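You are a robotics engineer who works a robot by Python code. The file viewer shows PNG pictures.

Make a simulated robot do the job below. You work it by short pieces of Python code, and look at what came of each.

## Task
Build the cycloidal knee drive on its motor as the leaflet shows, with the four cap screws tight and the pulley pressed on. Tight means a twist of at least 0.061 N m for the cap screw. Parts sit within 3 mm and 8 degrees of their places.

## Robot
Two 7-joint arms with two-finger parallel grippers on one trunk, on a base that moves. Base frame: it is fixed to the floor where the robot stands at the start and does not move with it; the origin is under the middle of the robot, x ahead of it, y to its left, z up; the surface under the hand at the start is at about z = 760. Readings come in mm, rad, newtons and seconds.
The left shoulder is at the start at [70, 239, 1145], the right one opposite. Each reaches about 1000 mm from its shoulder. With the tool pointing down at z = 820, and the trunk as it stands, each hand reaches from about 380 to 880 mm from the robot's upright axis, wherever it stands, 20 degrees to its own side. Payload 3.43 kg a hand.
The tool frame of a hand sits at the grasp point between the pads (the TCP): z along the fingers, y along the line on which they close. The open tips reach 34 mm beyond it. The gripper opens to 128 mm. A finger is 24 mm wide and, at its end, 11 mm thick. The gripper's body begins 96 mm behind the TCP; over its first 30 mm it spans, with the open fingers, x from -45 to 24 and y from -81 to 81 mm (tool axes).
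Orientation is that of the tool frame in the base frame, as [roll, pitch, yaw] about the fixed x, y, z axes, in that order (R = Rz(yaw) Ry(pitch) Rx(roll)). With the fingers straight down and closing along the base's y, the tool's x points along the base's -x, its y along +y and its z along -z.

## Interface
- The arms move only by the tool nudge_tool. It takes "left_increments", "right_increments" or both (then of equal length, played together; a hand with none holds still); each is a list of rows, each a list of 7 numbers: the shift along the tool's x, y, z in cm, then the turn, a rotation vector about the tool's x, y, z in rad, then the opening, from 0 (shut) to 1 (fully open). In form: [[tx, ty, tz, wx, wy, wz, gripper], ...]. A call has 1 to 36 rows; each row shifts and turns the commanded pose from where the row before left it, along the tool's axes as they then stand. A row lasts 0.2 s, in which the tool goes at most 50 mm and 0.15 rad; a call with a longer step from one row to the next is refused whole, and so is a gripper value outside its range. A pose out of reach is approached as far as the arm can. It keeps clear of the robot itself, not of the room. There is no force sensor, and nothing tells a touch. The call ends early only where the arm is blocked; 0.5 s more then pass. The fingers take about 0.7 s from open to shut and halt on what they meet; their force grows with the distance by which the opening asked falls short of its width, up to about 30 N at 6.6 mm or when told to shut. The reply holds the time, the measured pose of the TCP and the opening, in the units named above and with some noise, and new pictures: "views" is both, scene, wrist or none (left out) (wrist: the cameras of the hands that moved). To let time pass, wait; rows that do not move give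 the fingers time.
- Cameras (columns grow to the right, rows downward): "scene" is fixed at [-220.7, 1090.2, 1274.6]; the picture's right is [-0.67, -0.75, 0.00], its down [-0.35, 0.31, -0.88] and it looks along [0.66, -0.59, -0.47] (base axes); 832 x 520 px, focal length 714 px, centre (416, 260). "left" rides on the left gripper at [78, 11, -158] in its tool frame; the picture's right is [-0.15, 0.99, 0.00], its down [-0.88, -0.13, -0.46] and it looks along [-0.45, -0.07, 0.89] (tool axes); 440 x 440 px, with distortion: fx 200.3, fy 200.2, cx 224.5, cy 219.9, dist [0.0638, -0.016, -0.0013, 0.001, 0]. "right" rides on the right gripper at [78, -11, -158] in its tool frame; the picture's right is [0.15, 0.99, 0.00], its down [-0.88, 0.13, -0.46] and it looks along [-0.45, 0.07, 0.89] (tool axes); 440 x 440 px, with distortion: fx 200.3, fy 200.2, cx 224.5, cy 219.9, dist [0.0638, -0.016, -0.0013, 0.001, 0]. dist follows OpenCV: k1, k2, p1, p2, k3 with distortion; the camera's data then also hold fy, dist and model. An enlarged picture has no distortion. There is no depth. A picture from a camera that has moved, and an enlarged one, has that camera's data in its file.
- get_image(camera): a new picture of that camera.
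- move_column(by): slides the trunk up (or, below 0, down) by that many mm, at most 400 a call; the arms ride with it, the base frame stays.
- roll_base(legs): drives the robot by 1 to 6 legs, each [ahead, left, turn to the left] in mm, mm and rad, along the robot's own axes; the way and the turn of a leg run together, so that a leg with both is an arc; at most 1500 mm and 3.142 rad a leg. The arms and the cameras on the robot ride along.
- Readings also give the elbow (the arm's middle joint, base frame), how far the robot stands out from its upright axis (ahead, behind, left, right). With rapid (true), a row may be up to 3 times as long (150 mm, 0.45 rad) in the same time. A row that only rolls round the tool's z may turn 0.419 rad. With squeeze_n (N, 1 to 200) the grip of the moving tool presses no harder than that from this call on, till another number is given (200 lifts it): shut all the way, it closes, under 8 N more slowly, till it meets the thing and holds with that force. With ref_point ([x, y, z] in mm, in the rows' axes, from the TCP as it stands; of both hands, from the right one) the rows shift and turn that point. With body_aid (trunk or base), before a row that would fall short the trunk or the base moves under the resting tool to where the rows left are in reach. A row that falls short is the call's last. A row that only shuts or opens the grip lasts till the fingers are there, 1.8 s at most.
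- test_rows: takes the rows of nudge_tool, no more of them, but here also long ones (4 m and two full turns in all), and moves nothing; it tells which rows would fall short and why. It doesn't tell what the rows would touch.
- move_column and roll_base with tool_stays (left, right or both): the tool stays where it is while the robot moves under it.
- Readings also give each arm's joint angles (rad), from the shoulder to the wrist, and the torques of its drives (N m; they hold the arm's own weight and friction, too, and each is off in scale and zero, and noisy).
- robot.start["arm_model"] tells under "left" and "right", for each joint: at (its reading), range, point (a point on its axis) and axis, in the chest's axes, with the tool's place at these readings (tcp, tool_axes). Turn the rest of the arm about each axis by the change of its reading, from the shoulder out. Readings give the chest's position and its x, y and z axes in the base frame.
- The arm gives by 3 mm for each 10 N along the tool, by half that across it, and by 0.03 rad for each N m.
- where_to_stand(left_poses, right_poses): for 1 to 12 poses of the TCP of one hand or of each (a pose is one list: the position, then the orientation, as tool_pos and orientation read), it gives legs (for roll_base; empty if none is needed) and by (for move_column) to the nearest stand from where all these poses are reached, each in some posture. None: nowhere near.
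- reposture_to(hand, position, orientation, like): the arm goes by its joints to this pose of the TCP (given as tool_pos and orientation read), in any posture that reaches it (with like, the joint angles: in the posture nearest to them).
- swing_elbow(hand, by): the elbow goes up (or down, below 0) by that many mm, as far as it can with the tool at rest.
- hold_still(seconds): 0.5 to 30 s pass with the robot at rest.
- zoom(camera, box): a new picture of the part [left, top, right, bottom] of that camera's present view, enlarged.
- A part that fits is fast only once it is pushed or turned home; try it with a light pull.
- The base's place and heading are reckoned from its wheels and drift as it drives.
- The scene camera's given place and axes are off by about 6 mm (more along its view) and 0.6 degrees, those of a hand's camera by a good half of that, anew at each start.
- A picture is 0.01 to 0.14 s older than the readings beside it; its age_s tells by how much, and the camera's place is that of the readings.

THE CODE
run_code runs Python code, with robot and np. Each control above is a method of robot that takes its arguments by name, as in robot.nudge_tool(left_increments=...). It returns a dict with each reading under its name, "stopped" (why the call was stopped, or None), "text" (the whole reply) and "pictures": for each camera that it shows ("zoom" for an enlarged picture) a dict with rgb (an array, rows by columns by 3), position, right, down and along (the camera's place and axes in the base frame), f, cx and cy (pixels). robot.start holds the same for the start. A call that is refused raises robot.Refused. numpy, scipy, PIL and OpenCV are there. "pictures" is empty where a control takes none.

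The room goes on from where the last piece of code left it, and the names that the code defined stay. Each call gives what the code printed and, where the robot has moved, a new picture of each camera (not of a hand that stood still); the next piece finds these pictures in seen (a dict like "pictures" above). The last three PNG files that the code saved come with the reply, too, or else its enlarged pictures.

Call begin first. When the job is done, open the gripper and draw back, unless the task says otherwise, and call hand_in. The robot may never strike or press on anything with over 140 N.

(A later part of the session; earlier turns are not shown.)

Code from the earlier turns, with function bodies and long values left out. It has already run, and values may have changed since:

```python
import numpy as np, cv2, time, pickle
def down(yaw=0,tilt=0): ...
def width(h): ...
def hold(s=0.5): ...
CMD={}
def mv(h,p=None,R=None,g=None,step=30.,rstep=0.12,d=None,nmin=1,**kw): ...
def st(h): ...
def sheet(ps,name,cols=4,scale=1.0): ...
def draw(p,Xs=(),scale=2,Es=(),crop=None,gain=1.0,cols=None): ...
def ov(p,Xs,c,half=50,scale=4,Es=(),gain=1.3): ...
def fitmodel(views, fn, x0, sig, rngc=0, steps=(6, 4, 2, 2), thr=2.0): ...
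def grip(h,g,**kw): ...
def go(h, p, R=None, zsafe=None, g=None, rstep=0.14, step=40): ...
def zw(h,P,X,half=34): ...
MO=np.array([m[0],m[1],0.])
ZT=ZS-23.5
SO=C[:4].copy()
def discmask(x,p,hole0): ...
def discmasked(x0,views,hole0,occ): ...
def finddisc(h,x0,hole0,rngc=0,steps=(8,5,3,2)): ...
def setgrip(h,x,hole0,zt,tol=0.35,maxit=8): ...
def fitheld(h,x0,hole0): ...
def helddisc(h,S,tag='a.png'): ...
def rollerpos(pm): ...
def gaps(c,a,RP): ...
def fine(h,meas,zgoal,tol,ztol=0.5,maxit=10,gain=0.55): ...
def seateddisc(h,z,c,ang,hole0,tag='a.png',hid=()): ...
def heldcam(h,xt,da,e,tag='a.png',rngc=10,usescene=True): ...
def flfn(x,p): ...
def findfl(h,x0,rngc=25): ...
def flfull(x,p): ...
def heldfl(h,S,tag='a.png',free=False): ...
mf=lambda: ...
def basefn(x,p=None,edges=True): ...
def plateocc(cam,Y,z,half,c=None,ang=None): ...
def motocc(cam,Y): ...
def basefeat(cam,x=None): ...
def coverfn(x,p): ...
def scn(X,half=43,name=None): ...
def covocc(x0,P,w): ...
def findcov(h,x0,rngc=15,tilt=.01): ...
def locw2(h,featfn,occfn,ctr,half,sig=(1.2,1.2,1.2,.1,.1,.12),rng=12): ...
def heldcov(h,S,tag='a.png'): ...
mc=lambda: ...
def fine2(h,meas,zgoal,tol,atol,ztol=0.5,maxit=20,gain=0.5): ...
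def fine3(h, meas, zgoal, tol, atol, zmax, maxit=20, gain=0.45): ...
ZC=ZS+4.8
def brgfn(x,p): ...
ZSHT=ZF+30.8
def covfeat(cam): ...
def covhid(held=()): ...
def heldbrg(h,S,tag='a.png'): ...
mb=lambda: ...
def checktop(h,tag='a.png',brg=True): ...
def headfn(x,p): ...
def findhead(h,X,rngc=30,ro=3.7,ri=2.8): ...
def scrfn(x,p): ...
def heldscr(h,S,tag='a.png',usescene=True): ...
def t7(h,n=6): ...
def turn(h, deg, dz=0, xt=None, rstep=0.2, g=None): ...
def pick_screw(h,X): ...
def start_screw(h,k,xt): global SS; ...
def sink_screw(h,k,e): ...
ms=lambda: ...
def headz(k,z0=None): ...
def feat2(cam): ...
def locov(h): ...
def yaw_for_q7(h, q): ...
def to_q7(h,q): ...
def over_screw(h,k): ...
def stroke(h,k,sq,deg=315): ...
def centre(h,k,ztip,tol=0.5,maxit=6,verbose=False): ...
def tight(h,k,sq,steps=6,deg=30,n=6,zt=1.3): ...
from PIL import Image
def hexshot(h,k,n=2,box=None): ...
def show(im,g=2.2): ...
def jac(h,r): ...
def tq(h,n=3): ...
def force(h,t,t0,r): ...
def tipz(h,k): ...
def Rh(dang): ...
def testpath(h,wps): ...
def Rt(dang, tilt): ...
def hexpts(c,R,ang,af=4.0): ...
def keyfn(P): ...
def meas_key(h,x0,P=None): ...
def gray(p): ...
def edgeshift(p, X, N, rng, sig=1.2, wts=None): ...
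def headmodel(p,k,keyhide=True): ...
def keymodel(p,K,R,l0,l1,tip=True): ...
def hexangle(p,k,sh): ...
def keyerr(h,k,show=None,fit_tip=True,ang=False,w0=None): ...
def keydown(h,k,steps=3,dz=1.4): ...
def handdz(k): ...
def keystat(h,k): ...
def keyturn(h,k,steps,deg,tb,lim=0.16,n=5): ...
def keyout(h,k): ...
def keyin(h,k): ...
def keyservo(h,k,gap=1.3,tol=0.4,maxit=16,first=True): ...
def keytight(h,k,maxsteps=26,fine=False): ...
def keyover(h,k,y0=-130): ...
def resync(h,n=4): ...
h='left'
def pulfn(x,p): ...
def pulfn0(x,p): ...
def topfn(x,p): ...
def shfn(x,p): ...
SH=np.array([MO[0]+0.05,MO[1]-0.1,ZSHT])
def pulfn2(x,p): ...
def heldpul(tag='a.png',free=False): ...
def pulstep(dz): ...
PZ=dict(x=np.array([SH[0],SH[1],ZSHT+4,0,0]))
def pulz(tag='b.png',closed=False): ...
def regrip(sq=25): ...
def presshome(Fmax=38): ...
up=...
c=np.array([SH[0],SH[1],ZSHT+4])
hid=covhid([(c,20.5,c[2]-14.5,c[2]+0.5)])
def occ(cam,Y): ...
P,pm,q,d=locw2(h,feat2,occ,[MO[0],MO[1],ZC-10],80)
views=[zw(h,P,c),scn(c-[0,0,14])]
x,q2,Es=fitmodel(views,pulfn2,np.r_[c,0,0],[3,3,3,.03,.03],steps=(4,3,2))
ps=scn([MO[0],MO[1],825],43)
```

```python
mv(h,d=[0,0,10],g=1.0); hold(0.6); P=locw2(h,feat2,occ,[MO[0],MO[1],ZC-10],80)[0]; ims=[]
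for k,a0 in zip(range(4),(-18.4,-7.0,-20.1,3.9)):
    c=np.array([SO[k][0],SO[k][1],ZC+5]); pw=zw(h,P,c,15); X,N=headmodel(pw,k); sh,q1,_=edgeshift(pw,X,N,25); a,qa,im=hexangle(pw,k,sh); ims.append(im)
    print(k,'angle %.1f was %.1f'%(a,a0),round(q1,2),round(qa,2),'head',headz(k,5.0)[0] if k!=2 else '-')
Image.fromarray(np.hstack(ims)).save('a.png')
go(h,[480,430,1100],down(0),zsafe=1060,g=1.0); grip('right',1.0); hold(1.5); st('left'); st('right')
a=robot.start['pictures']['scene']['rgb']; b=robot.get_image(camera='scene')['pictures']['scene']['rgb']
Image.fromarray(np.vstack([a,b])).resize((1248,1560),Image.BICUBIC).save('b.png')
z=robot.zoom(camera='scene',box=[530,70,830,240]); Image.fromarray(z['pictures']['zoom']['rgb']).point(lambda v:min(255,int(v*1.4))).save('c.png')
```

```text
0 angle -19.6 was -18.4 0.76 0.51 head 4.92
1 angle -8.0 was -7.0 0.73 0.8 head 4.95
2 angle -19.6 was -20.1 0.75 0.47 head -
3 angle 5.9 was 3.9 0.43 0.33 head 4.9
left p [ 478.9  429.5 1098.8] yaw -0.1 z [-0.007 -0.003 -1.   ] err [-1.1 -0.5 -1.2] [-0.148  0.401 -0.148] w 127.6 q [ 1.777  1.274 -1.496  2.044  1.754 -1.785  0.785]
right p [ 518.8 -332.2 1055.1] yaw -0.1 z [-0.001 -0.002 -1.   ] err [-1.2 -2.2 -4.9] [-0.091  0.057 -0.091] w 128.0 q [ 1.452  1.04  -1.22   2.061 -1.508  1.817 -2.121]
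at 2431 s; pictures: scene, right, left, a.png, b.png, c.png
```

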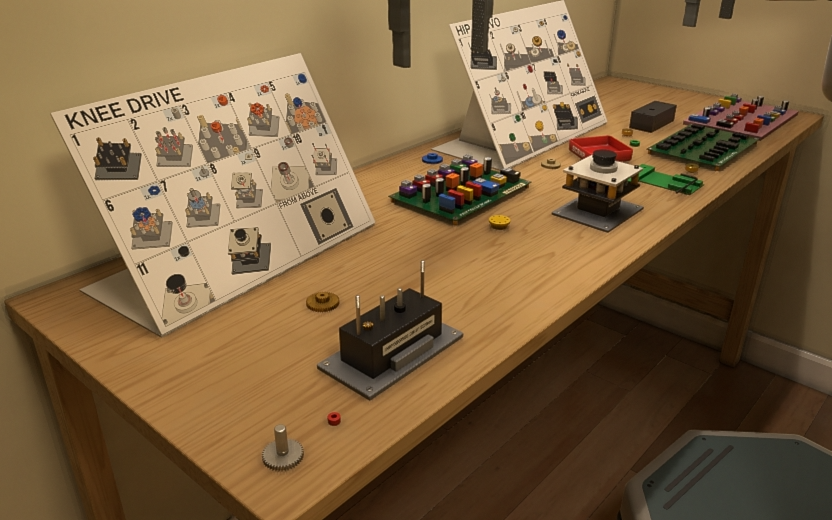

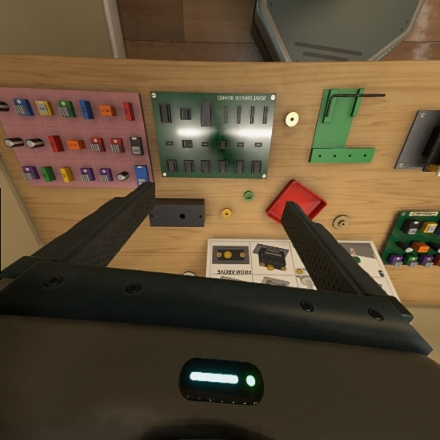

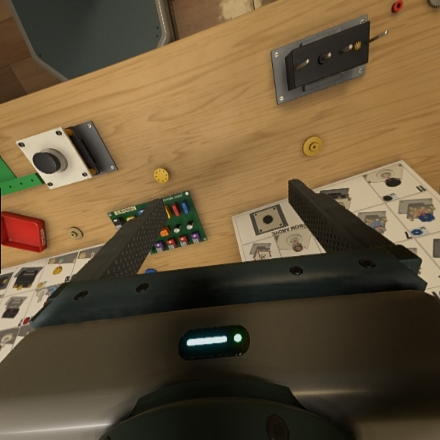

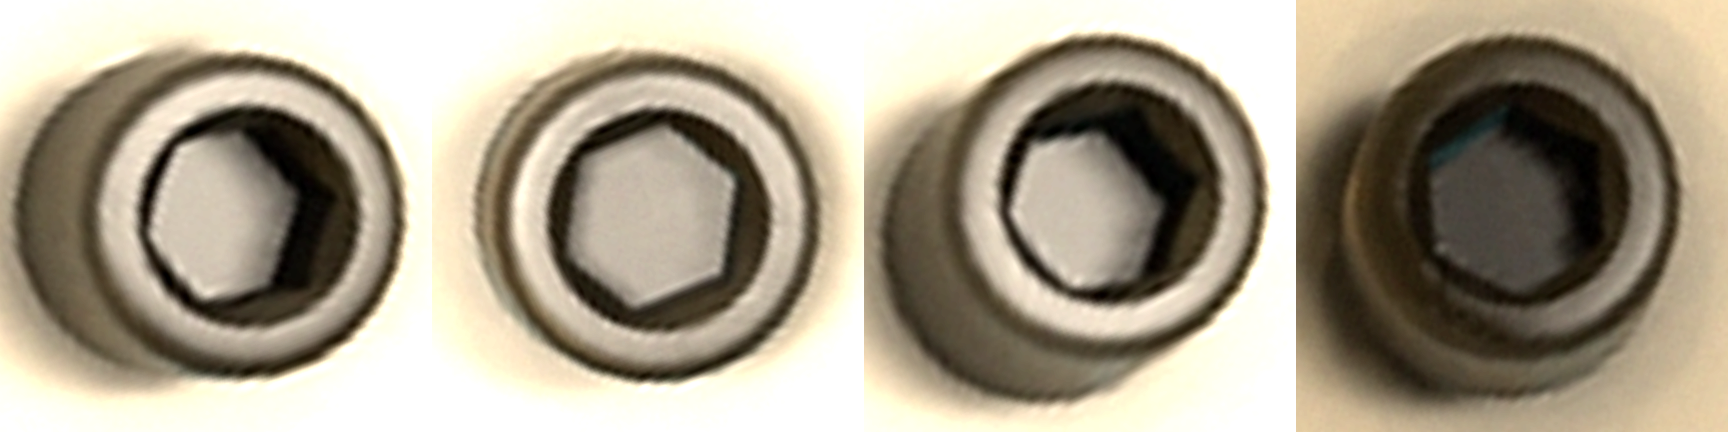

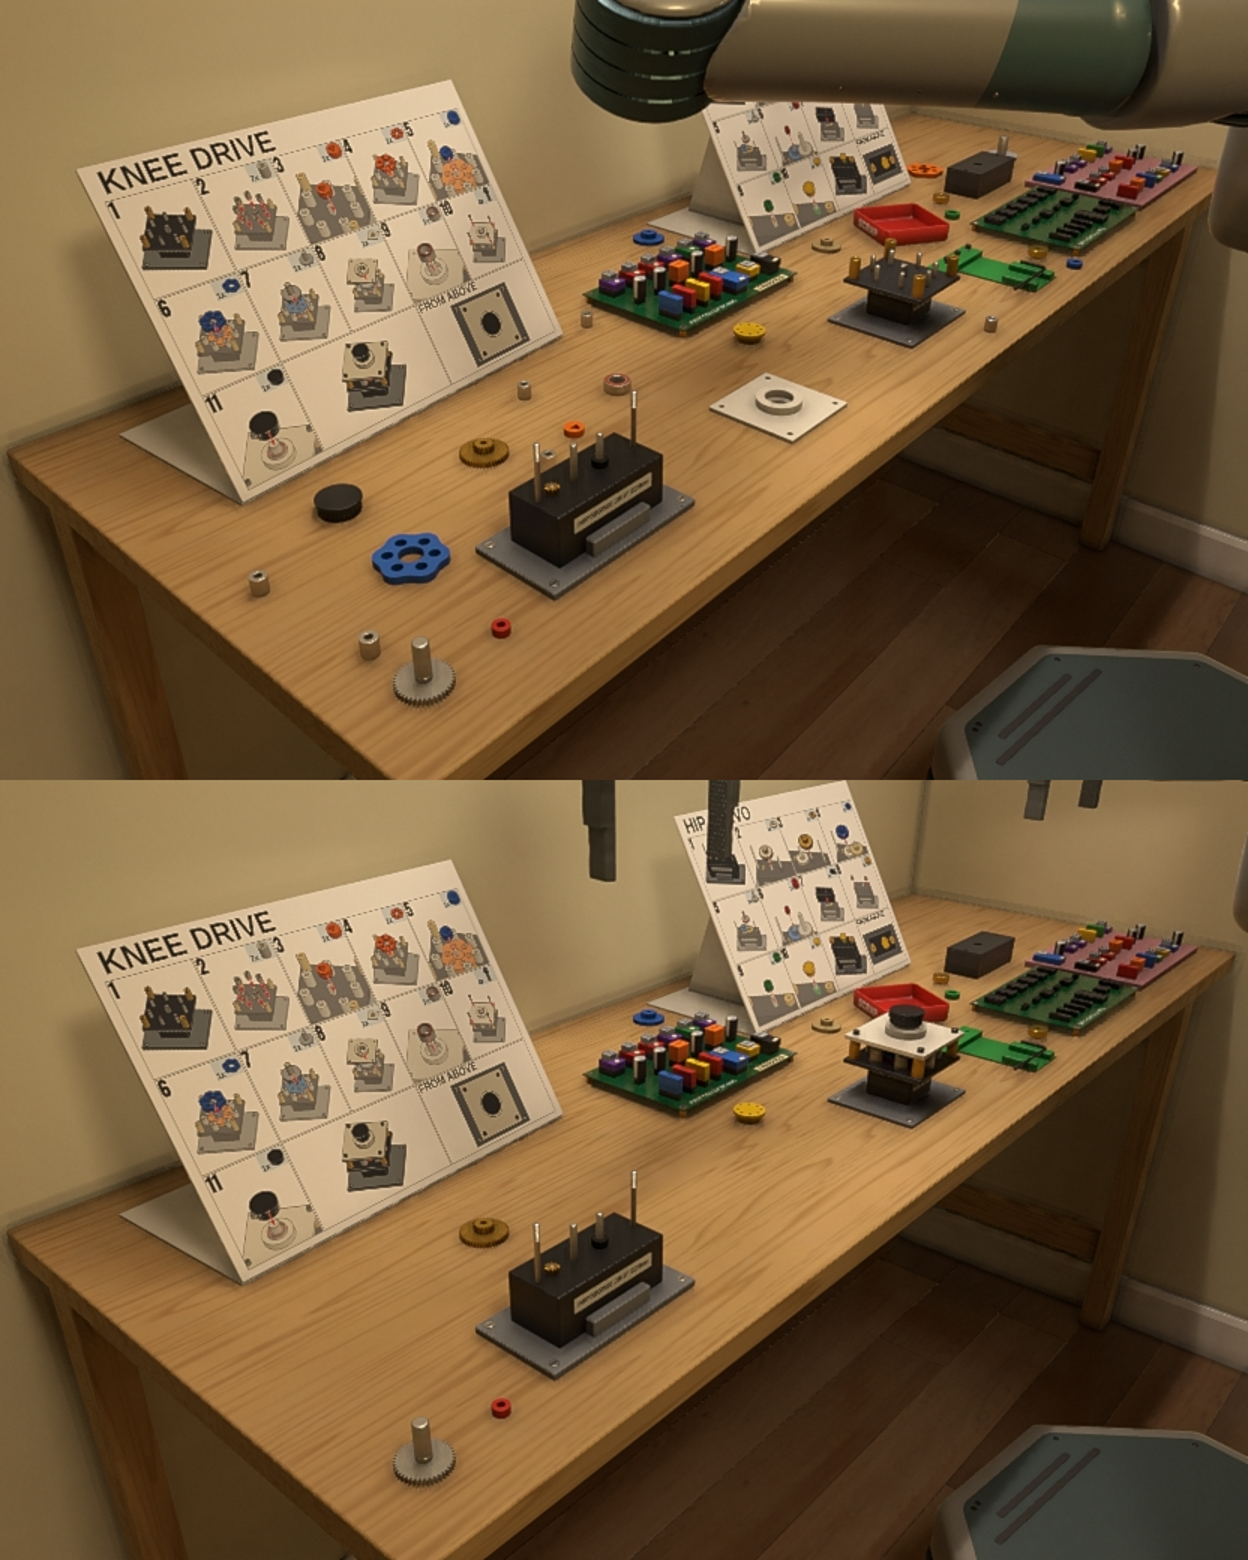

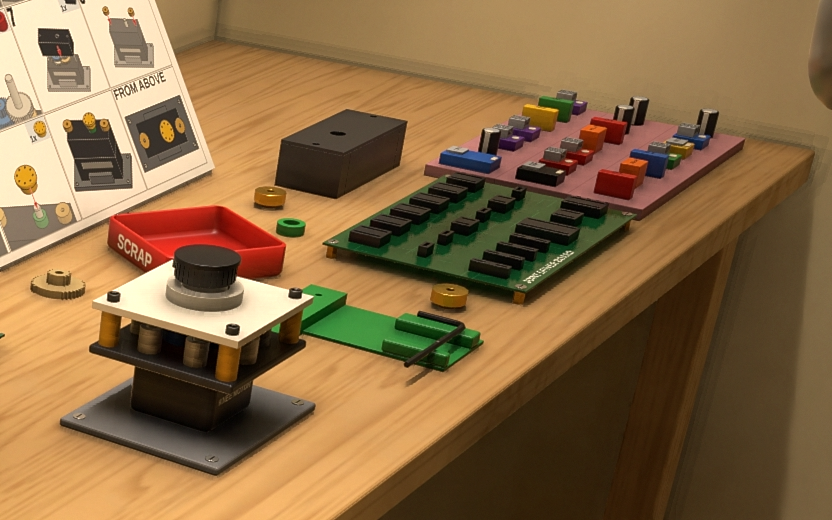

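Request:
hand_in()

```text
Handed in.
```

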